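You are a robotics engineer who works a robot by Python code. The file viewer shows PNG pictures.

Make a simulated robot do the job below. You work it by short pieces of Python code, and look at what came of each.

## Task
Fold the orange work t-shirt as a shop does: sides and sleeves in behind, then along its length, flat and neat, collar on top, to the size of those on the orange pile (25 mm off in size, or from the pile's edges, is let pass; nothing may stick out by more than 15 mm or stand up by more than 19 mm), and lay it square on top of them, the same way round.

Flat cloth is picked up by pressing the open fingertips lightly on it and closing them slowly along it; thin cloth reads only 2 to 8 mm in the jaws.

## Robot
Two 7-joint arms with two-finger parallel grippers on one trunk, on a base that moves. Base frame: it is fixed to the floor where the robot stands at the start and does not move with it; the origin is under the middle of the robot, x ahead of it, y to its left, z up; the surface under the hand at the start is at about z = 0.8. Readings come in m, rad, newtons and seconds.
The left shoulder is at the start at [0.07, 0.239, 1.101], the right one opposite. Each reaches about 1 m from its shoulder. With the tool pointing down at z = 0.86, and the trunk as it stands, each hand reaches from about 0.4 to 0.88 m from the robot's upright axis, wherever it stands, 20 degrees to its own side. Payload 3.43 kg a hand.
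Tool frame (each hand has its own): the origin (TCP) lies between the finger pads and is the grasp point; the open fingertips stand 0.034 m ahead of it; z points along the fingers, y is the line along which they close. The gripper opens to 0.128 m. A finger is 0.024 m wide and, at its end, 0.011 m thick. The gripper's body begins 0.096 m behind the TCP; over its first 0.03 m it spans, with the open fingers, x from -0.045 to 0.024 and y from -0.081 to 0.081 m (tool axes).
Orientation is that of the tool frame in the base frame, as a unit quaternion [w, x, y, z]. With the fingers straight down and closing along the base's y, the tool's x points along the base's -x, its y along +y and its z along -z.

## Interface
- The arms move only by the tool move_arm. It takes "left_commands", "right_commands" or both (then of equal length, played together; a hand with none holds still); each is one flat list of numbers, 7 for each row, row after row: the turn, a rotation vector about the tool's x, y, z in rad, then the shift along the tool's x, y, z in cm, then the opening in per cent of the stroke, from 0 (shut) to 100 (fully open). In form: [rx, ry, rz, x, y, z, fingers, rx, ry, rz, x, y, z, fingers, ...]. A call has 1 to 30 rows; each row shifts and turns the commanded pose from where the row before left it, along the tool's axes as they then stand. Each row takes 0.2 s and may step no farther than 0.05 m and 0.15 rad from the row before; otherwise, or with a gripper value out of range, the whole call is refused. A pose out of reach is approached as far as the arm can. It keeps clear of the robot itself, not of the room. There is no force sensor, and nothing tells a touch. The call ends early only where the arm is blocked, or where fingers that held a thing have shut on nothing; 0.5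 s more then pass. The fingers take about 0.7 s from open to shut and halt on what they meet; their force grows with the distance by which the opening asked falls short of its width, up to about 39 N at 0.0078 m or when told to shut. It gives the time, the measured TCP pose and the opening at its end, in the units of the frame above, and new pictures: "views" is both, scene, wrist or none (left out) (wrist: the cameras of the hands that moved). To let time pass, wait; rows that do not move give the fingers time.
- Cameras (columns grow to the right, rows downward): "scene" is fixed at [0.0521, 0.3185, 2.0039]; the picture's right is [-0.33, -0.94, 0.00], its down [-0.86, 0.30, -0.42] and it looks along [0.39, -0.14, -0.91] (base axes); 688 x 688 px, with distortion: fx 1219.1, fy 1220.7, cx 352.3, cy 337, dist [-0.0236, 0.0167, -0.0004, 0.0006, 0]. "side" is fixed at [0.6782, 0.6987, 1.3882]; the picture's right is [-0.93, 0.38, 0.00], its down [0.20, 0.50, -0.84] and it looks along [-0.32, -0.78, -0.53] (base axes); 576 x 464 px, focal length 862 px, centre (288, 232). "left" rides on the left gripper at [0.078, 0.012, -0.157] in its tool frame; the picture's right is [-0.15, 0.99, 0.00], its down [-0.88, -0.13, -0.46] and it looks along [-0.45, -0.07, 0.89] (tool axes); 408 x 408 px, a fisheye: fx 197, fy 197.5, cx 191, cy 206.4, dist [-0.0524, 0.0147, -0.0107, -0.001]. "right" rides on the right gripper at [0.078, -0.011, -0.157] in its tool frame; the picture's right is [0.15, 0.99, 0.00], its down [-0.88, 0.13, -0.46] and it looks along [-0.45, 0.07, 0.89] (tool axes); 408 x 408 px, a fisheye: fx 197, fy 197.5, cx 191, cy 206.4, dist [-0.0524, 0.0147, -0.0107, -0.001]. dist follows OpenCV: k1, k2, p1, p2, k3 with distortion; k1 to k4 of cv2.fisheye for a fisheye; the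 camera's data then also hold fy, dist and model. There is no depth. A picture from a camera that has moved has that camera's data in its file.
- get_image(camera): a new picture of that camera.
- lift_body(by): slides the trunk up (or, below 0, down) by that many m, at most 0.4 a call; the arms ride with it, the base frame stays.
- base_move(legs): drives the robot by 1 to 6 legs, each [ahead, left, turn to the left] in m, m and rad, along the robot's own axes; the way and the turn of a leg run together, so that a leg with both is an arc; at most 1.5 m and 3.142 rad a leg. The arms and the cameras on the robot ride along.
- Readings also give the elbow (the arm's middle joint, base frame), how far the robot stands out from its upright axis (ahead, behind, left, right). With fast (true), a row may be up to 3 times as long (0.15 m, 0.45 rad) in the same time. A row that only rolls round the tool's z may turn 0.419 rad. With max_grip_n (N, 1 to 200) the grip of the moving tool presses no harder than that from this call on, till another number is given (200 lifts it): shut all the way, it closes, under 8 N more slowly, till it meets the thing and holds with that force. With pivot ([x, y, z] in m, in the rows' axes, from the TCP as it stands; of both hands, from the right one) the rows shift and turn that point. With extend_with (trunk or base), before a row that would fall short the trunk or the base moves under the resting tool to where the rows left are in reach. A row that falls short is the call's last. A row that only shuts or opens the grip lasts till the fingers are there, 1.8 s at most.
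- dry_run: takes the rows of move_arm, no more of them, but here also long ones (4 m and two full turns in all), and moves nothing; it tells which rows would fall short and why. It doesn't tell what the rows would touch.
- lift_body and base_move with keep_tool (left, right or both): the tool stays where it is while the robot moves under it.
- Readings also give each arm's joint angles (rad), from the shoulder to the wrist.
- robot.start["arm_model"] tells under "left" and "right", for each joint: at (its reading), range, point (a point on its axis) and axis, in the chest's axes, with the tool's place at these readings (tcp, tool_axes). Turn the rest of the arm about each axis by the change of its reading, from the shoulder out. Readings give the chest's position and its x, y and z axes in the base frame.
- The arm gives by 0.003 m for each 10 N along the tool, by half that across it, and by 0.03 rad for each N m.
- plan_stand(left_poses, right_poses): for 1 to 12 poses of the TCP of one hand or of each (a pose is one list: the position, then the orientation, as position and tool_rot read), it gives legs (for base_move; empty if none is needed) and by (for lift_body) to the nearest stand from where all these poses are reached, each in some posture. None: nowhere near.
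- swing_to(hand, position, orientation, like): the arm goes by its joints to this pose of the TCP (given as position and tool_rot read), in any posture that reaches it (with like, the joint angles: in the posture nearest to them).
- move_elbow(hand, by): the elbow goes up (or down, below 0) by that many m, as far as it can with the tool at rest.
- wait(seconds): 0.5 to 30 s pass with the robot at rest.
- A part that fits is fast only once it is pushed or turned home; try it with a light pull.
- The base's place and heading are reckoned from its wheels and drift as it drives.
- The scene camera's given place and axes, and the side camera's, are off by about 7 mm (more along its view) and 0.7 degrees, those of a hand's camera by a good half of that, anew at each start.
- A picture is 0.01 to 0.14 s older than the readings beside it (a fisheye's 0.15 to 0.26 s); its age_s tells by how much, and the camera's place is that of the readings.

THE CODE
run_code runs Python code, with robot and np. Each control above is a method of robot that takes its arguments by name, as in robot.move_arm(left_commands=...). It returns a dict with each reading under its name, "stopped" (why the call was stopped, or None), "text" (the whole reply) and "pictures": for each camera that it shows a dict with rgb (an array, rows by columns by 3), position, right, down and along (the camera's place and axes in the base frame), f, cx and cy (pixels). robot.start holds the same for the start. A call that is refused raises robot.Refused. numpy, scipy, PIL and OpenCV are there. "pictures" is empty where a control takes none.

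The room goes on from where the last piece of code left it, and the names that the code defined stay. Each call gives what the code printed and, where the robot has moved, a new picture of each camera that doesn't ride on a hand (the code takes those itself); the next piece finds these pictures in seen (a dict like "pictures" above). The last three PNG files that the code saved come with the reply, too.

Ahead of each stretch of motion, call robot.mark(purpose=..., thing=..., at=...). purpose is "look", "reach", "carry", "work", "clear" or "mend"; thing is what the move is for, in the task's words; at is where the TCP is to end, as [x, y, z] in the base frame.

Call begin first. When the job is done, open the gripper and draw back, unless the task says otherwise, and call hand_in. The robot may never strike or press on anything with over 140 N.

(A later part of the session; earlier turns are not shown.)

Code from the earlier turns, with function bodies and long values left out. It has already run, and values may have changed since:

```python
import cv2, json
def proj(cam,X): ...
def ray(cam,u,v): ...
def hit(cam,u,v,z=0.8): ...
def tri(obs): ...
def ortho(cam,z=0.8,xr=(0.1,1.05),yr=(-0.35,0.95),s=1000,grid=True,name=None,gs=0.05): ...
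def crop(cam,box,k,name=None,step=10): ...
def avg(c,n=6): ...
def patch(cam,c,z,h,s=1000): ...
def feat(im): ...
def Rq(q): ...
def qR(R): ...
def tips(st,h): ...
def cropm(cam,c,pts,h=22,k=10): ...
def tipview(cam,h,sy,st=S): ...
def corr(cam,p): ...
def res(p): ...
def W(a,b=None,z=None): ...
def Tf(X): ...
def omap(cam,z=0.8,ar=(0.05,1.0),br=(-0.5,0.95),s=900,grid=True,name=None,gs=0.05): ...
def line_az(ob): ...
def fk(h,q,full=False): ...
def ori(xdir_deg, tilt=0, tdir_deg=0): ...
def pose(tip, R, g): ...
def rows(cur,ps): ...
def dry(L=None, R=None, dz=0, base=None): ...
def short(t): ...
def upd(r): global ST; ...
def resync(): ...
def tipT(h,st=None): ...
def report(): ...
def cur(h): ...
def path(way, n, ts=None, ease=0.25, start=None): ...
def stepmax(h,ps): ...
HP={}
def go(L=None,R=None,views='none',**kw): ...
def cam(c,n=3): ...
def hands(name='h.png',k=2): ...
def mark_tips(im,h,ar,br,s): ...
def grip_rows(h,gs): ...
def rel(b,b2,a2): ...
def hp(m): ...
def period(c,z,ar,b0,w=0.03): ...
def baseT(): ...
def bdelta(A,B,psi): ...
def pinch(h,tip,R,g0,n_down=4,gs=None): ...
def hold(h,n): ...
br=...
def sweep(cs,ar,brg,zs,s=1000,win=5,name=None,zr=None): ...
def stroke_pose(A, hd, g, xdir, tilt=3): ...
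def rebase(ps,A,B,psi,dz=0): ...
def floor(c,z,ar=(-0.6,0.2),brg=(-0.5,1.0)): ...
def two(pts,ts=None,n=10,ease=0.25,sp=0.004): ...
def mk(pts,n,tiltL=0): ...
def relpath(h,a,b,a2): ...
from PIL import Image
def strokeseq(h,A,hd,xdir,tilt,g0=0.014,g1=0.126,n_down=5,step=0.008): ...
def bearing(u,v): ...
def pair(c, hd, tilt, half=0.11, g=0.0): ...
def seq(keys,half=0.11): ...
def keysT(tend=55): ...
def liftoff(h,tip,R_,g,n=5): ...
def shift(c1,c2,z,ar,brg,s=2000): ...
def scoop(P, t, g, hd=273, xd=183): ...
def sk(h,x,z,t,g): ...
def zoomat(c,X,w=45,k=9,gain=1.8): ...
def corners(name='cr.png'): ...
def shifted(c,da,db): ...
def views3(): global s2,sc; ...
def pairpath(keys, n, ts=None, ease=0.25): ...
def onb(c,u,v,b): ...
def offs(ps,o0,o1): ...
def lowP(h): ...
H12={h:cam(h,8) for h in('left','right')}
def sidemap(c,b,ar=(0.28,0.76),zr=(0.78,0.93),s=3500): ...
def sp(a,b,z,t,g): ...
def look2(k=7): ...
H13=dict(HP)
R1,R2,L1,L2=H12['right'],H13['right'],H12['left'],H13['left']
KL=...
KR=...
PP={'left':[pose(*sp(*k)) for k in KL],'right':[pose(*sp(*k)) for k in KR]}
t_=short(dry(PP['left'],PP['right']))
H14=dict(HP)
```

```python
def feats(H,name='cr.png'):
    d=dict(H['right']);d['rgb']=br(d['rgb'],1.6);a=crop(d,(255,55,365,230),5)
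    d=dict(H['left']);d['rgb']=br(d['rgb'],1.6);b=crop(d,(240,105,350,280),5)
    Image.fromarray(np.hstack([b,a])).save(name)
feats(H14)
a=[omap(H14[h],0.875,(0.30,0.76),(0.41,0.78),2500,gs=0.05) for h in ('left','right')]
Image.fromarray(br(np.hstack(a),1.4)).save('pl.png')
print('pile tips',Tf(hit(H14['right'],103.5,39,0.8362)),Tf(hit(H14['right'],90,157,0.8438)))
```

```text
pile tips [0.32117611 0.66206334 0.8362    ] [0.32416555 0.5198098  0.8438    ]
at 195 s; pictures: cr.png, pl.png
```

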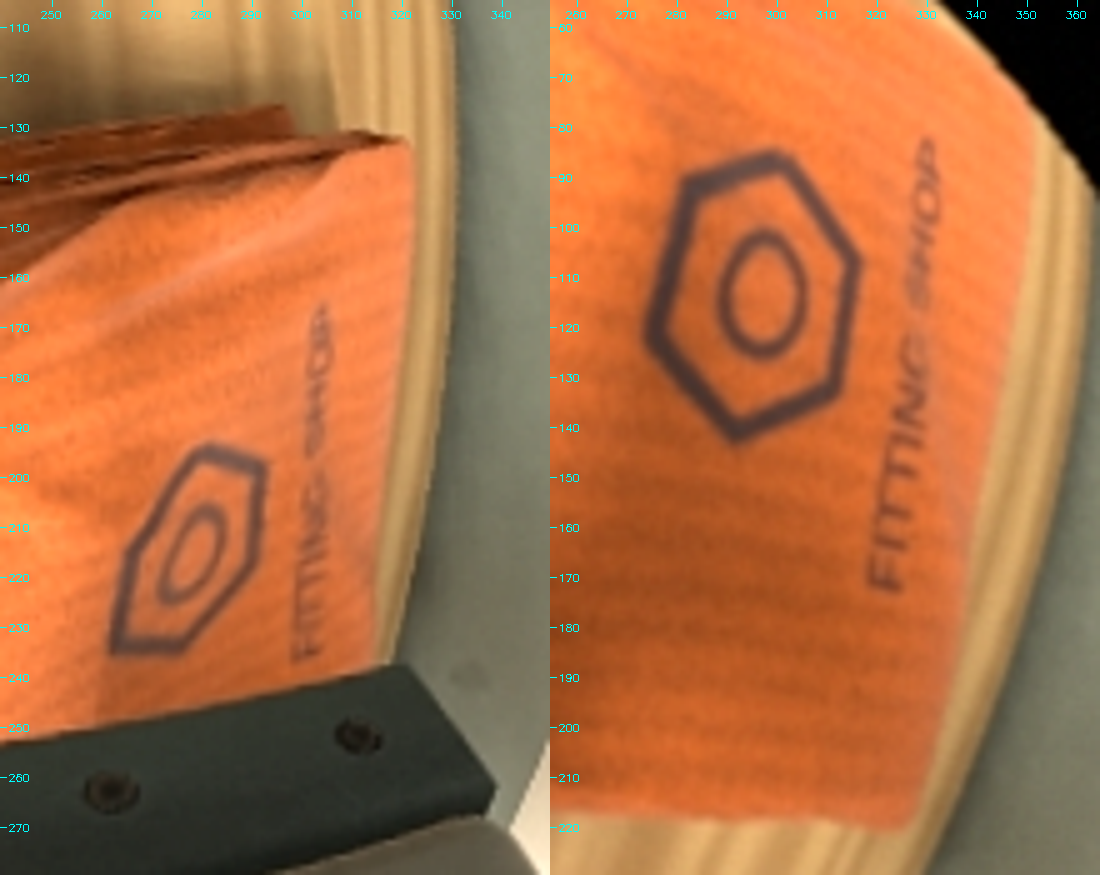

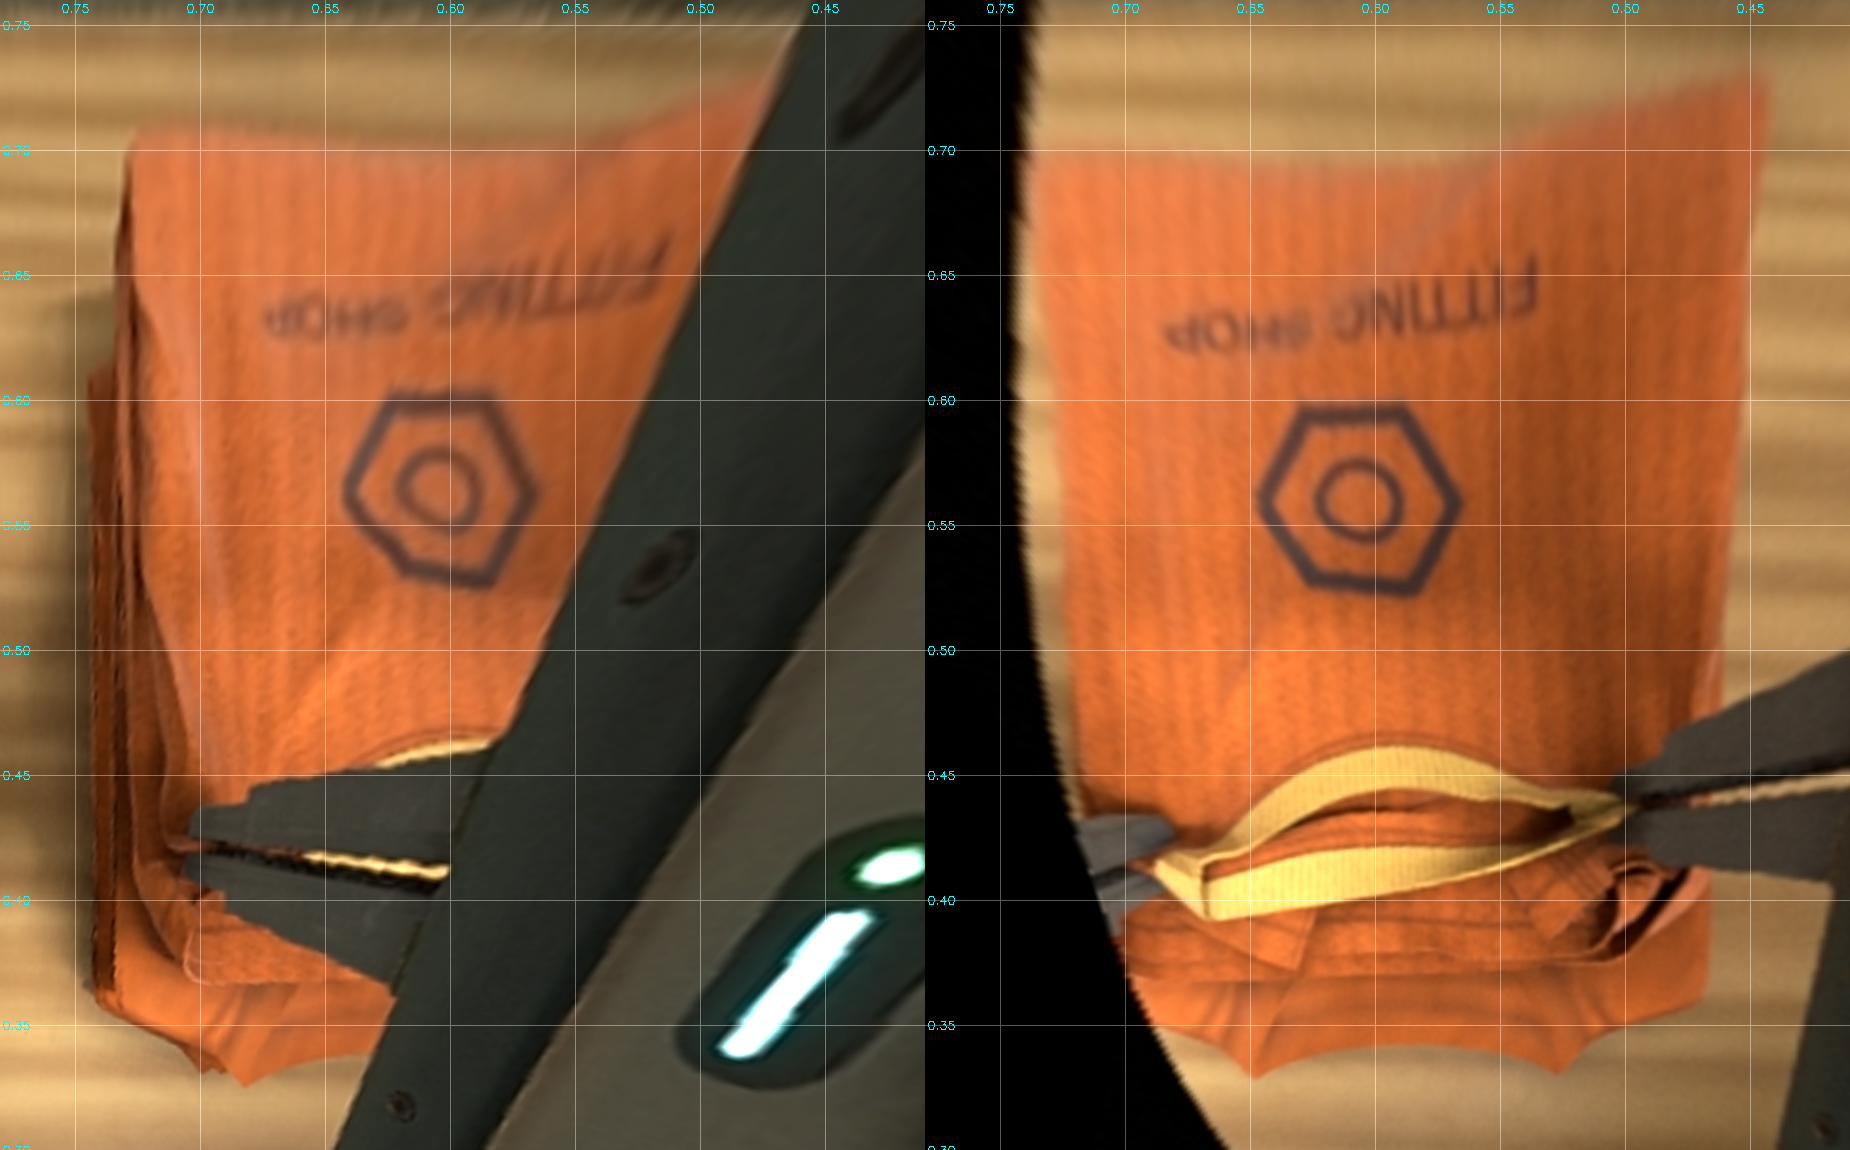

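```python
PP={'left':path([cur('left'),sp(0.417,0.692,0.875,26.5,0.005),sp(0.399,0.693,0.876,30,0.005)],5,ease=0.4),
    'right':path([cur('right'),sp(0.432,0.493,0.8735,16,0.005),sp(0.412,0.492,0.875,24,0.005)],5,ease=0.4)}
for h in PP: PP[h]=[(p_,R_,0.0) for p_,R_,g in PP[h]]
t_=short(dry(PP['left'],PP['right']));print(t_,stepmax('left',PP['left']),stepmax('right',PP['right']))
robot.mark(purpose='mend',thing='orange work t-shirt shoulders',at=[float(x) for x in PP['left'][-1][0]])
r=go(PP['left'],PP['right'])
look2();H15=dict(HP)
def maps(H,z=0.875,name='pl.png',g=1.4):
    Image.fromarray(br(np.hstack([omap(H[h],z,(0.30,0.76),(0.41,0.78),2500,gs=0.05) for h in ('left','right')]),g)).save(name)
maps(H15)
```

```text
every row is in reach (np.float64(0.022), np.float64(0.72)) (np.float64(0.05), np.float64(0.87))
t 198.9 stopped None base [0.0126, 0.166, 0.931] chest [0.0144, 0.1732, 1.298]
left tip [0.4006 0.695  0.8774] err mm [-0.7  2.2  0.1] rot [-0.004 -0.003 -0.006] w 0.0033 q [ 1.15  0.78 -1.52  1.94  0.97 -0.97 -1.09] elb [-0.06  0.79  1.17]
right tip [0.4124 0.4932 0.8755] err mm [-2.   1.1 -0.6] rot [ 0.001 -0.004  0.002] w 0.0044 q [ 1.52  0.08 -2.03  1.97 -1.98  1.56  1.19] elb [0.57 0.34 1.26]
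at 200 s; pictures: scene, side, cl.png, cr.png, pl.png
```

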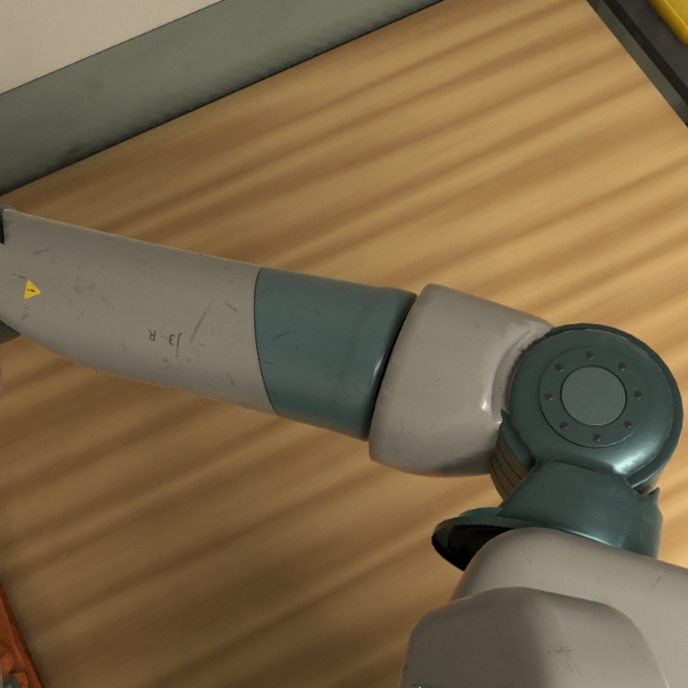

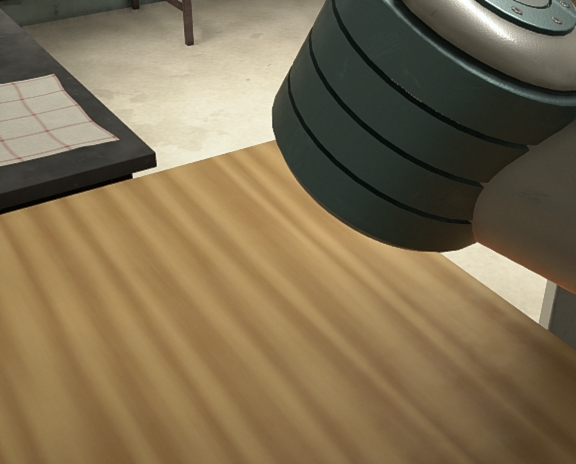

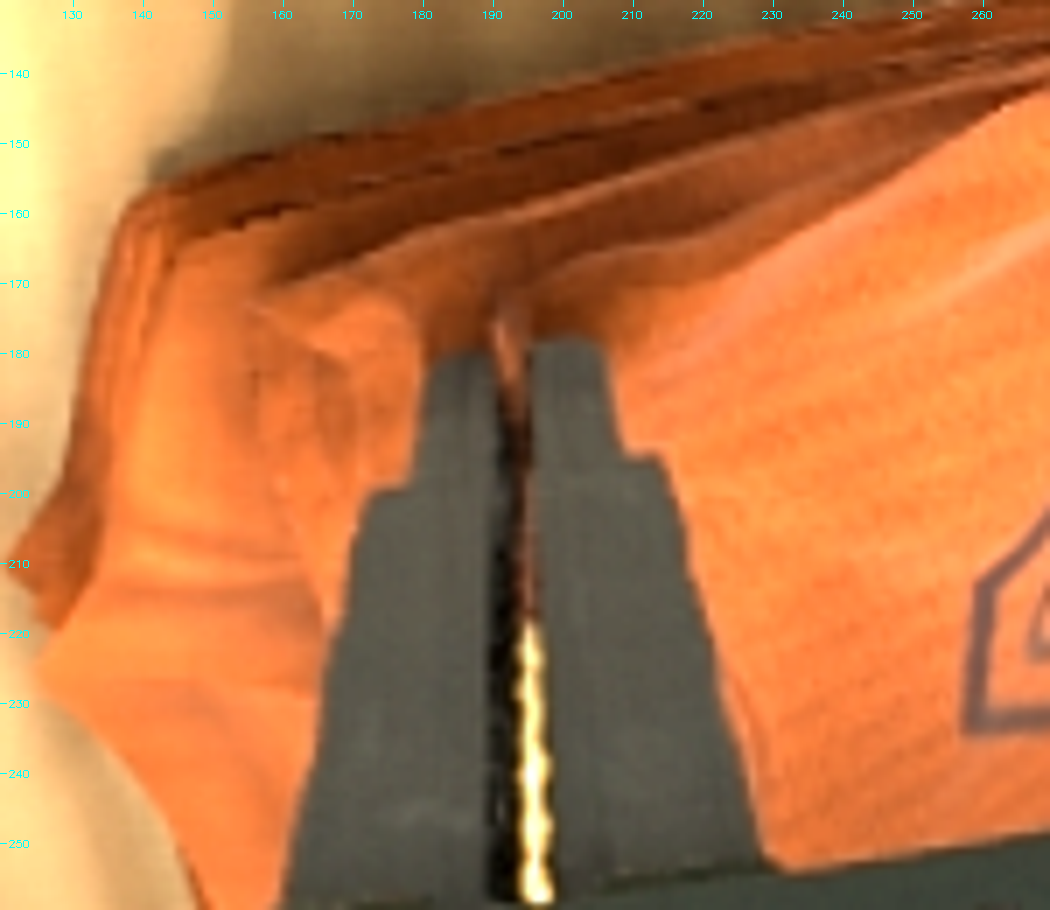

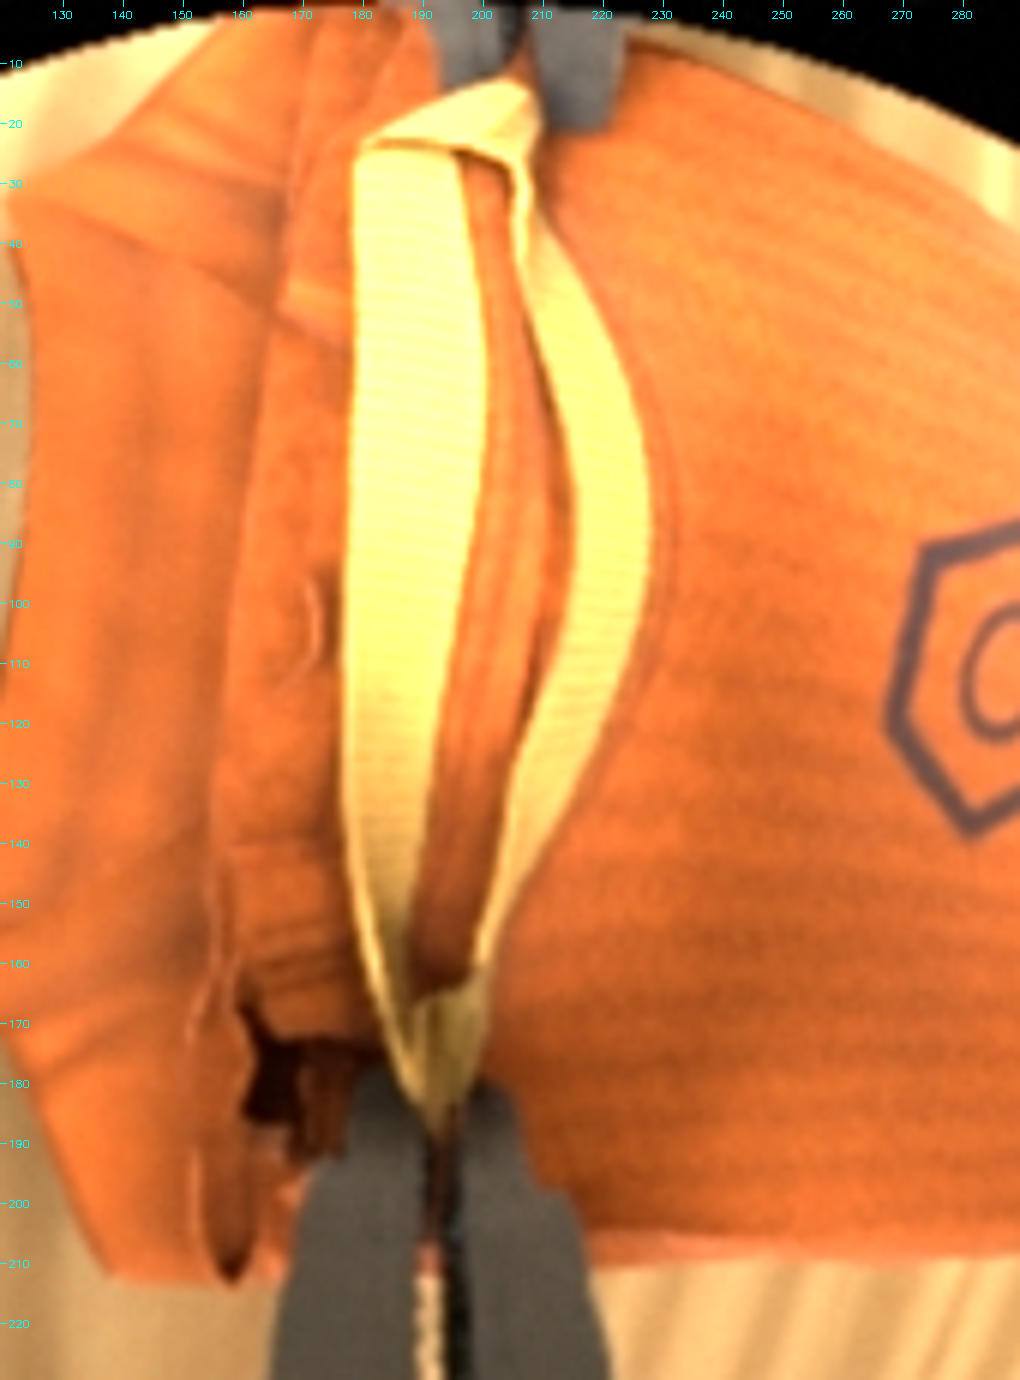

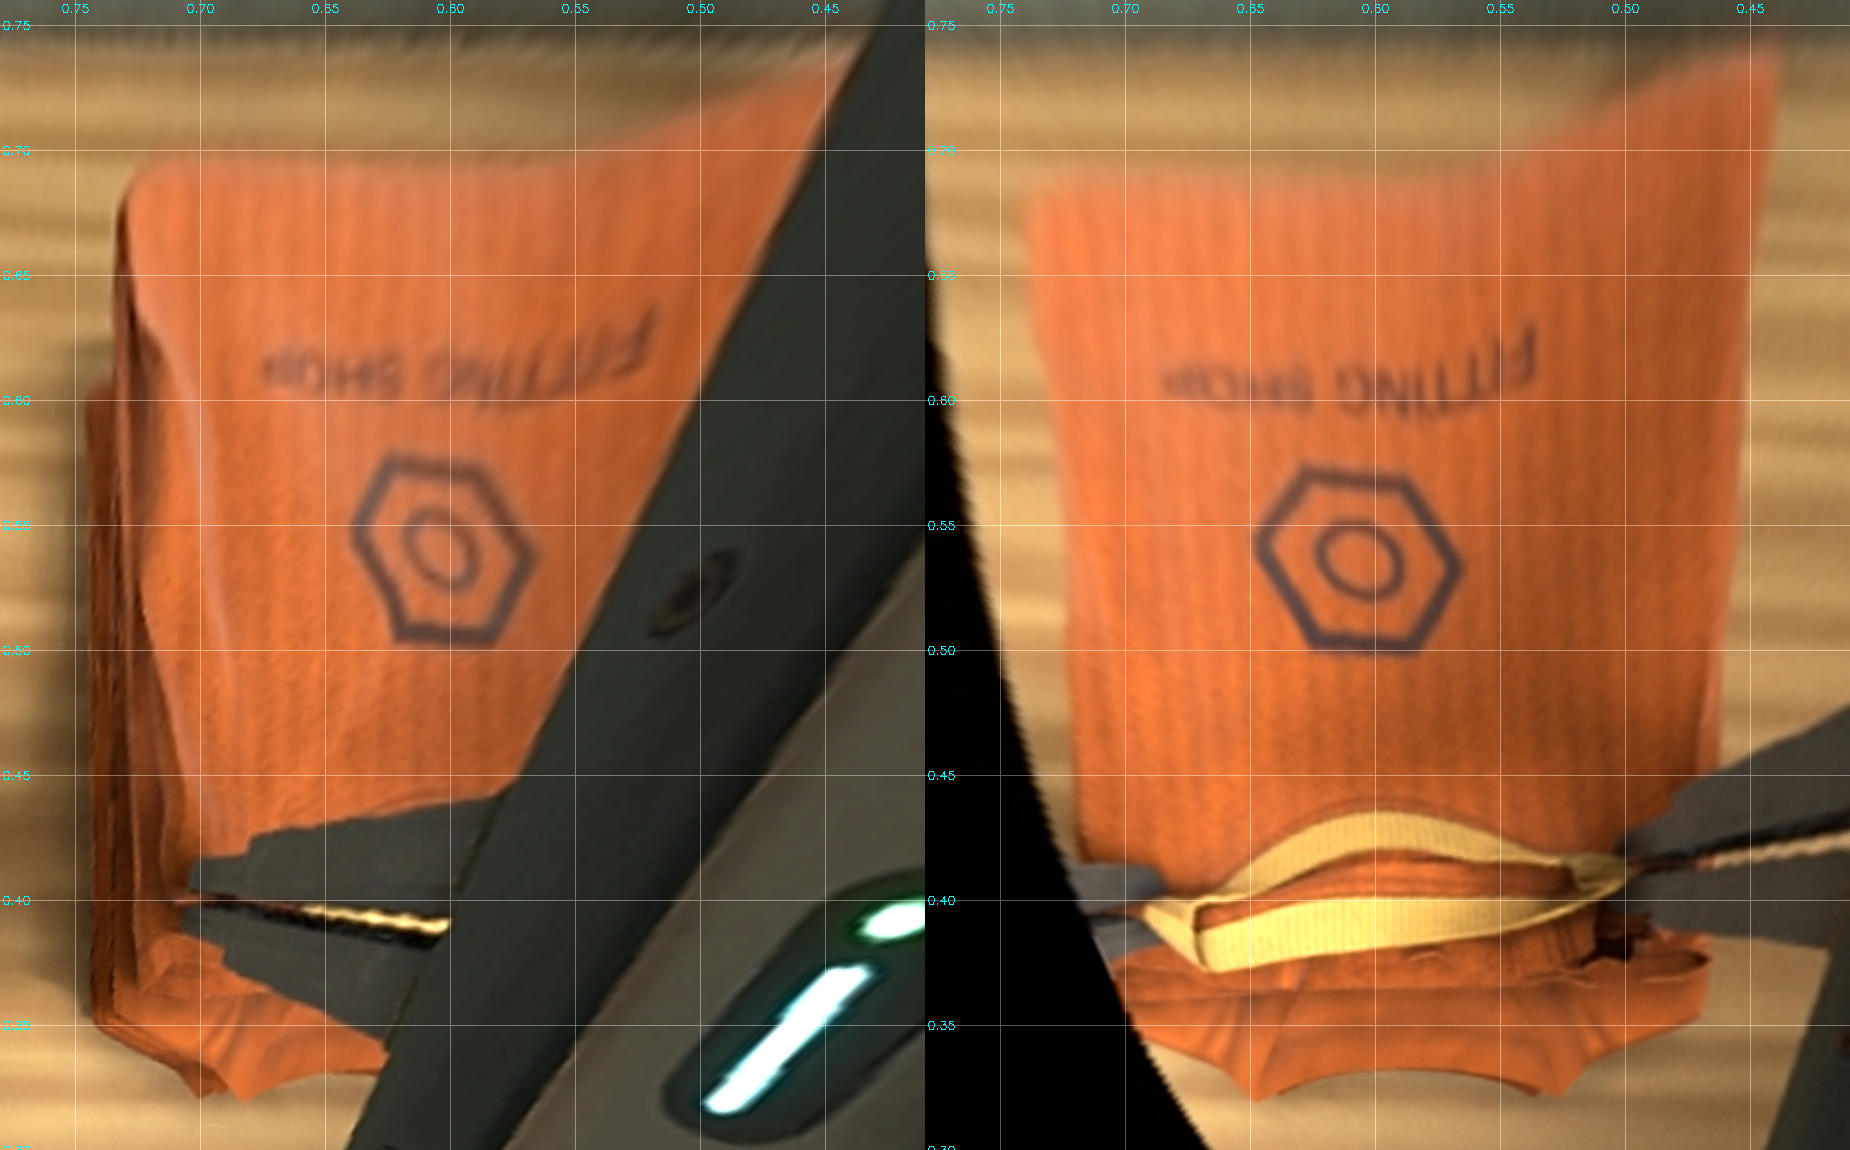

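```python
PP={}
for h,(a1,bb) in(('left',(0.379,0.695)),('right',(0.398,0.490))):
    c=cur(h);e=sp(a1,bb,0.8815,47,0.005)
    ps=[(p_,R_,0.0) for p_,R_,g in path([c,e],5,ease=0.4)]
    ps+=[pose(*sp(a1,bb,0.8825,47,0.012)),pose(*sp(a1-0.002,bb,0.8825,47,0.02))]
    way=[sp(a1-0.002,bb,0.8825,47,0.02),sp(a1-0.03,bb,0.8835,45,0.022),sp(a1-0.055,bb,0.89,38,0.022),sp(a1-0.055,bb,0.925,22,0.018),sp(0.385,bb,0.95,4,0.014),sp(0.42,bb,0.95,0,0.014)]
    PP[h]=ps+path(way,15,ts=[0,0.18,0.36,0.58,0.82,1],ease=0.2)
t_=short(dry(PP['left'],PP['right']));print(t_,stepmax('left',PP['left']),stepmax('right',PP['right']))
if 'every row' in t_:
    robot.mark(purpose='mend',thing='orange work t-shirt shoulders',at=[float(x) for x in PP['left'][4][0]])
    r=go(PP['left'][:5],PP['right'][:5])
    look2();H16=dict(HP);maps(H16)
```

```text
every row is in reach (np.float64(0.104), np.float64(3.01)) (np.float64(0.118), np.float64(2.23))
t 203.8 stopped None base [0.0126, 0.166, 0.931] chest [0.0134, 0.1733, 1.298]
left tip [0.3798 0.6964 0.8831] err mm [-0.9  1.5 -0.2] rot [-0.001  0.    -0.001] w 0.0033 q [ 0.94  0.94 -1.43  2.04  0.65 -0.67 -0.99] elb [-0.14  0.78  1.14]
right tip [0.3983 0.4911 0.883 ] err mm [-1.4  0.9 -0.3] rot [ 0.003 -0.001  0.005] w 0.0044 q [ 1.48 -0.2  -2.17  1.9  -2.01  1.86  1.41] elb [0.48 0.4  1.24]
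at 205 s; pictures: scene, side, cl.png, cr.png, pl.png
```

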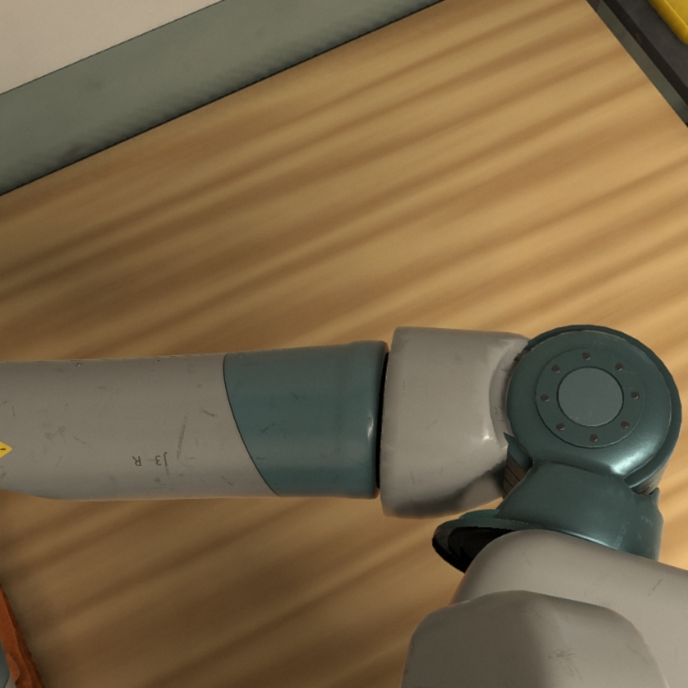

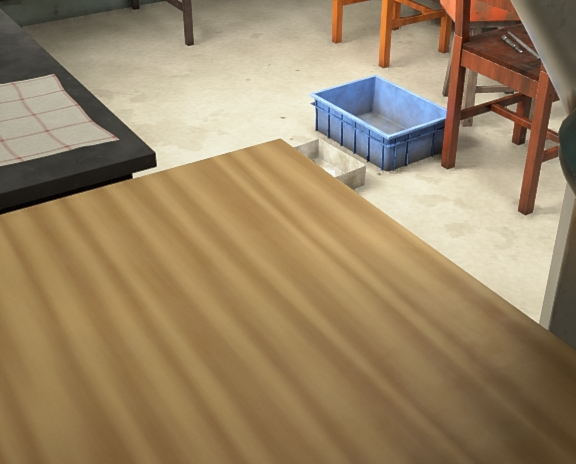

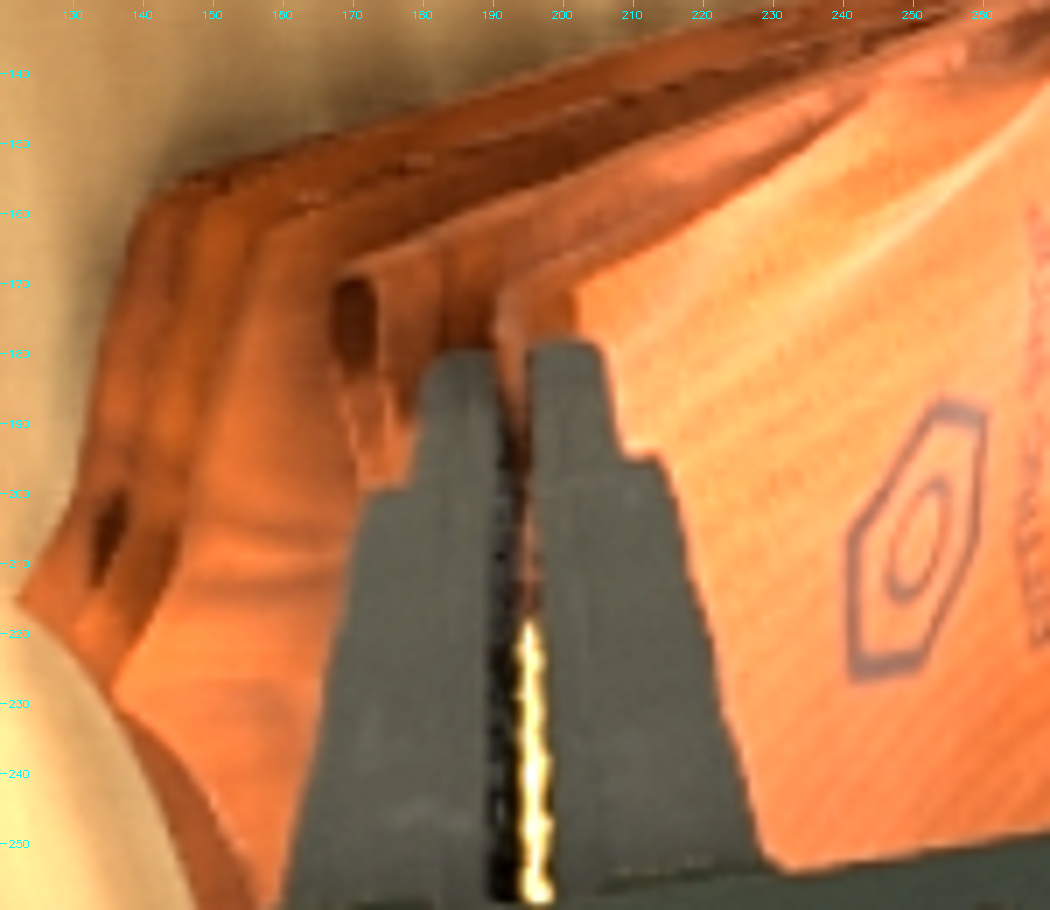

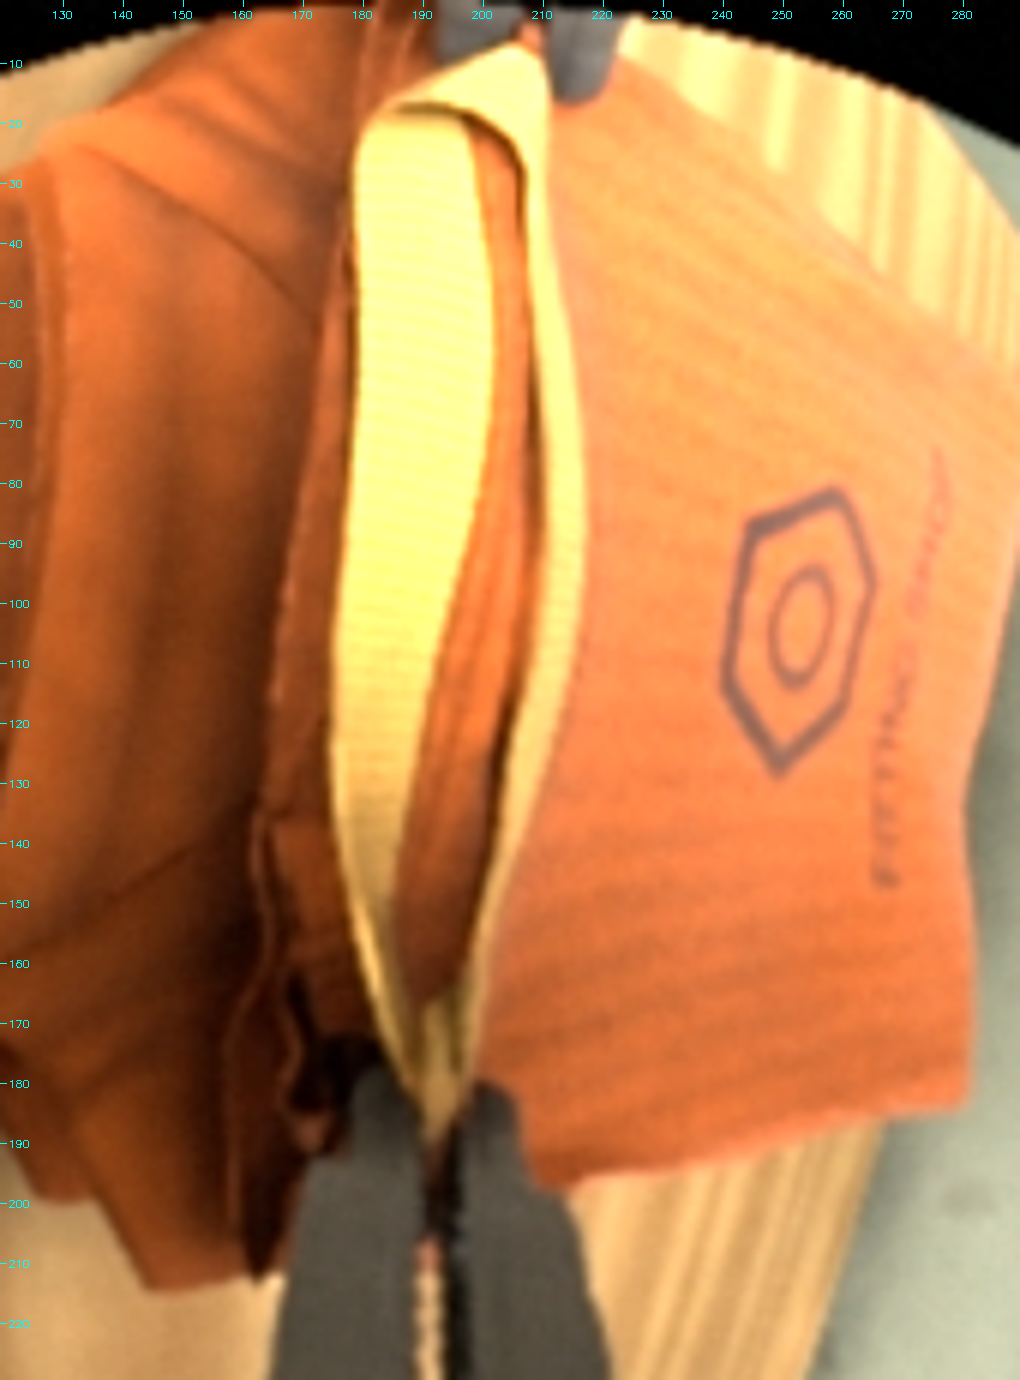

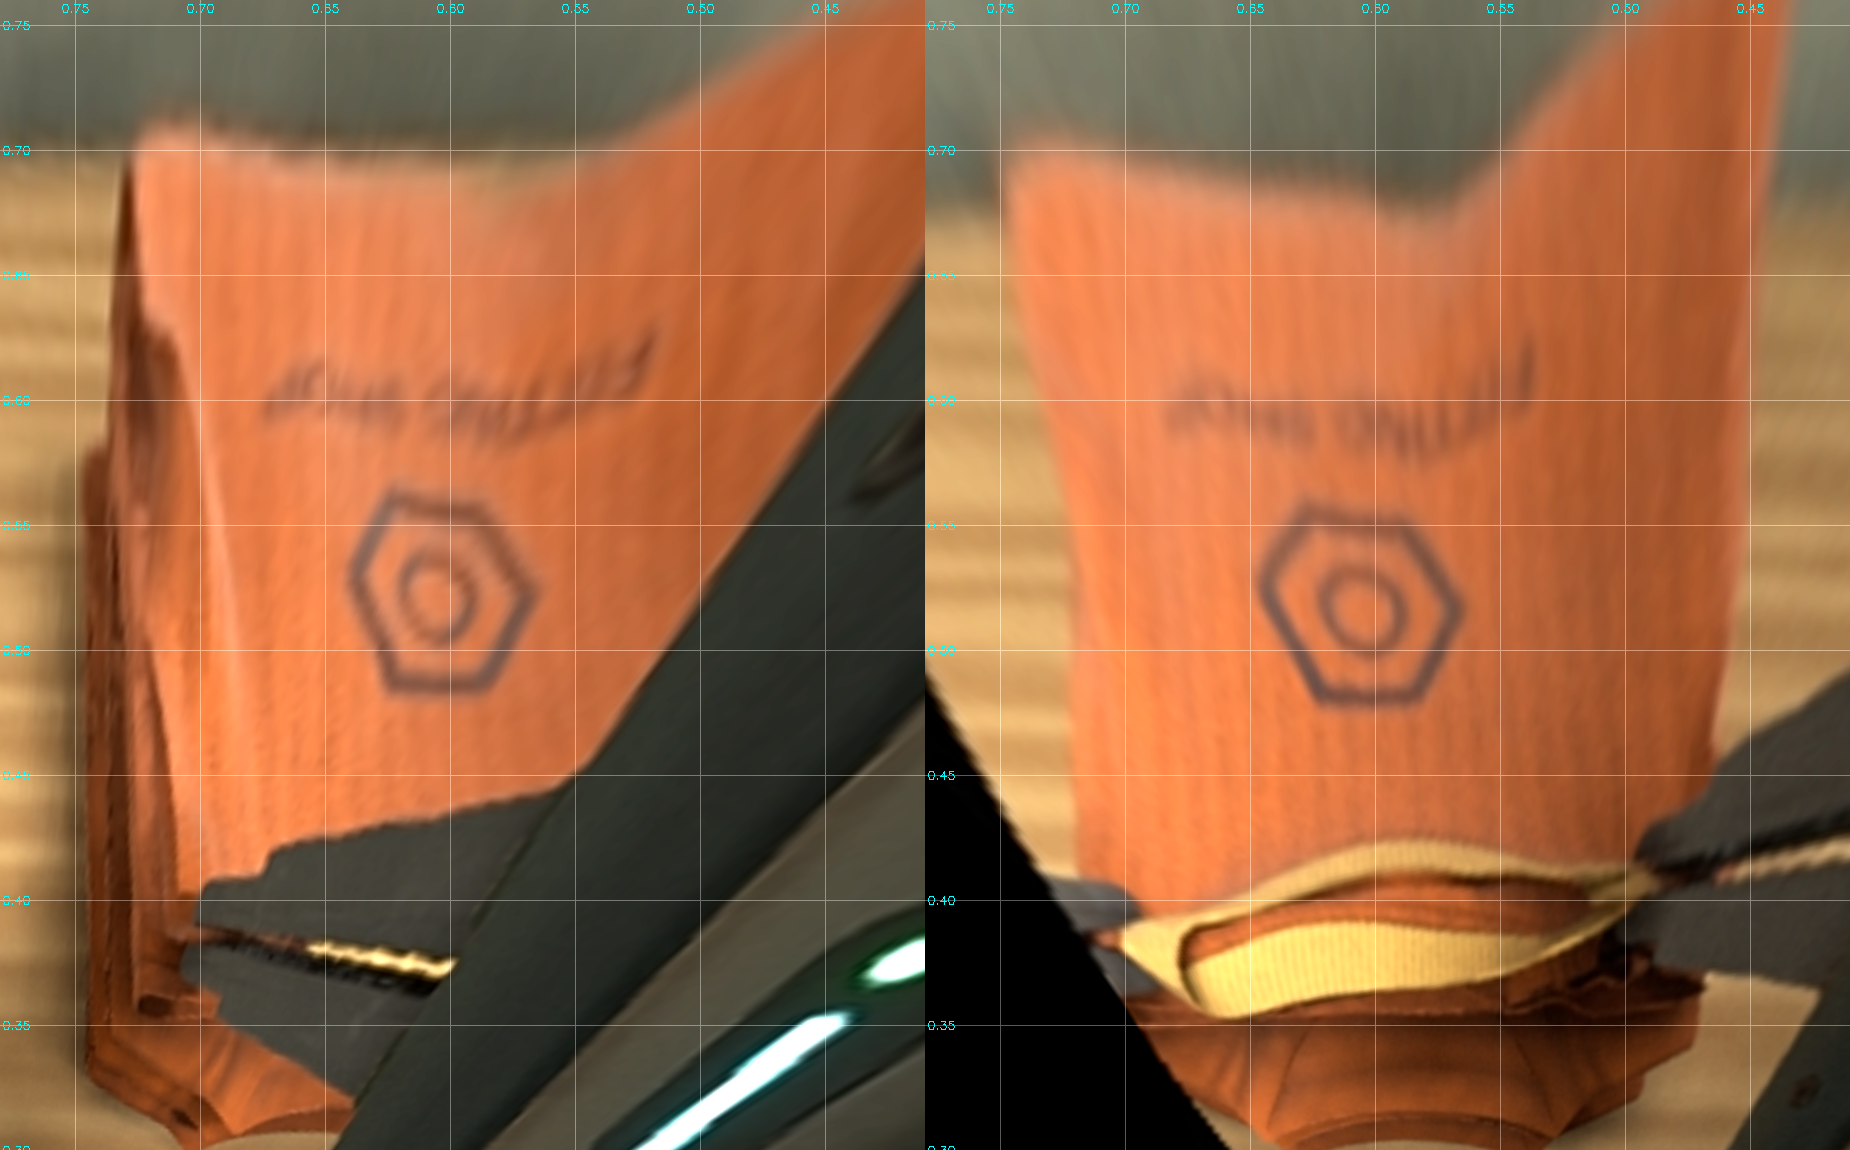

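```python
Ll,Rr=H16['left'],H16['right']
for n,o in {'logo':[(Ll,250.5,206.5),(Rr,253,103.5)],'logo left vertex':[(Ll,254,187),(Rr,259,81)],'logo right vertex':[(Ll,241,227),(Rr,249,128.5)],'F':[(Ll,268,221),(Rr,267,147)]}.items():
    X,e=tri(o);print(n,np.round(Tf(X),4),e)
for n,o in {'R fold corner':[(H15['right'],*proj(H15['right'],W(np.array([0.742,0.44,0.875])))),(Rr,280.5,183)]}.items():
    X,e=tri(o);print(n,np.round(Tf(X),4),e)
print('hem L corner',Tf(hit(Ll,168,169,0.863)),'hem R',Tf(hit(Rr,159,205,0.86)),'hem mid',Tf(hit(Rr,165,110,0.858)))
```

```text
logo [0.5206 0.6059 0.8731] [array([-0.6, -0. ]), array([0.7, 0.2])]
logo left vertex [0.5204 0.6447 0.879 ] [array([-1.5, -0. ]), array([1.7, 0.4])]
logo right vertex [0.5088 0.5663 0.8696] [array([4.2, 0.6]), array([-5.1, -1.9])]
F [0.5894 0.5393 0.8829] [array([-0.1, -0. ]), array([0.1, 0. ])]
R fold corner [0.6571 0.4673 0.9098] [array([ 0.1, -0.5]), array([0. , 0.4])]
hem L corner [0.36572508 0.72168312 0.863     ] hem R [0.37213968 0.46891451 0.86      ] hem mid [0.3684108  0.57119976 0.858     ]
at 205 s; pictures: none, as the robot has not moved
```

```python
robot.mark(purpose='clear',thing='orange work t-shirt',at=[float(x) for x in PP['left'][-1][0]])
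r=go(PP['left'][5:],PP['right'][5:])
for h in('left','right'): HP[h]=cam(h,8)
H17=dict(HP)
Image.fromarray(br(np.hstack([cv2.resize(HP[h]['rgb'],None,fx=2.3,fy=2.3,interpolation=cv2.INTER_CUBIC) for h in('left','right')]),1.3)).save('h.png')
maps(H17)
Z,Q=sweep([H17['left'],H17['right'],H16['right'],H16['left']][:2],(0.30,0.72),(0.43,0.76),np.arange(0.84,0.925,0.002),name='sw.png')
```

```text
t 208.7 stopped None base [0.0126, 0.166, 0.931] chest [0.0157, 0.1731, 1.2983]
left tip [0.4264 0.696  0.95  ] err mm [-0.6  1.1  0. ] rot [-0.003  0.    -0.003] w 0.0144 q [ 1.44  0.46 -1.56  1.57  1.45 -1.52 -1.23] elb [0.1  0.77 1.25]
right tip [0.4254 0.4906 0.9495] err mm [-1.8  0.6 -0.5] rot [-0.002 -0.004  0.003] w 0.0144 q [ 1.53  0.37 -1.73  1.97 -1.69  1.43  0.81] elb [0.64 0.23 1.27]
at 209 s; pictures: scene, side, h.png, pl.png, sw.png
```

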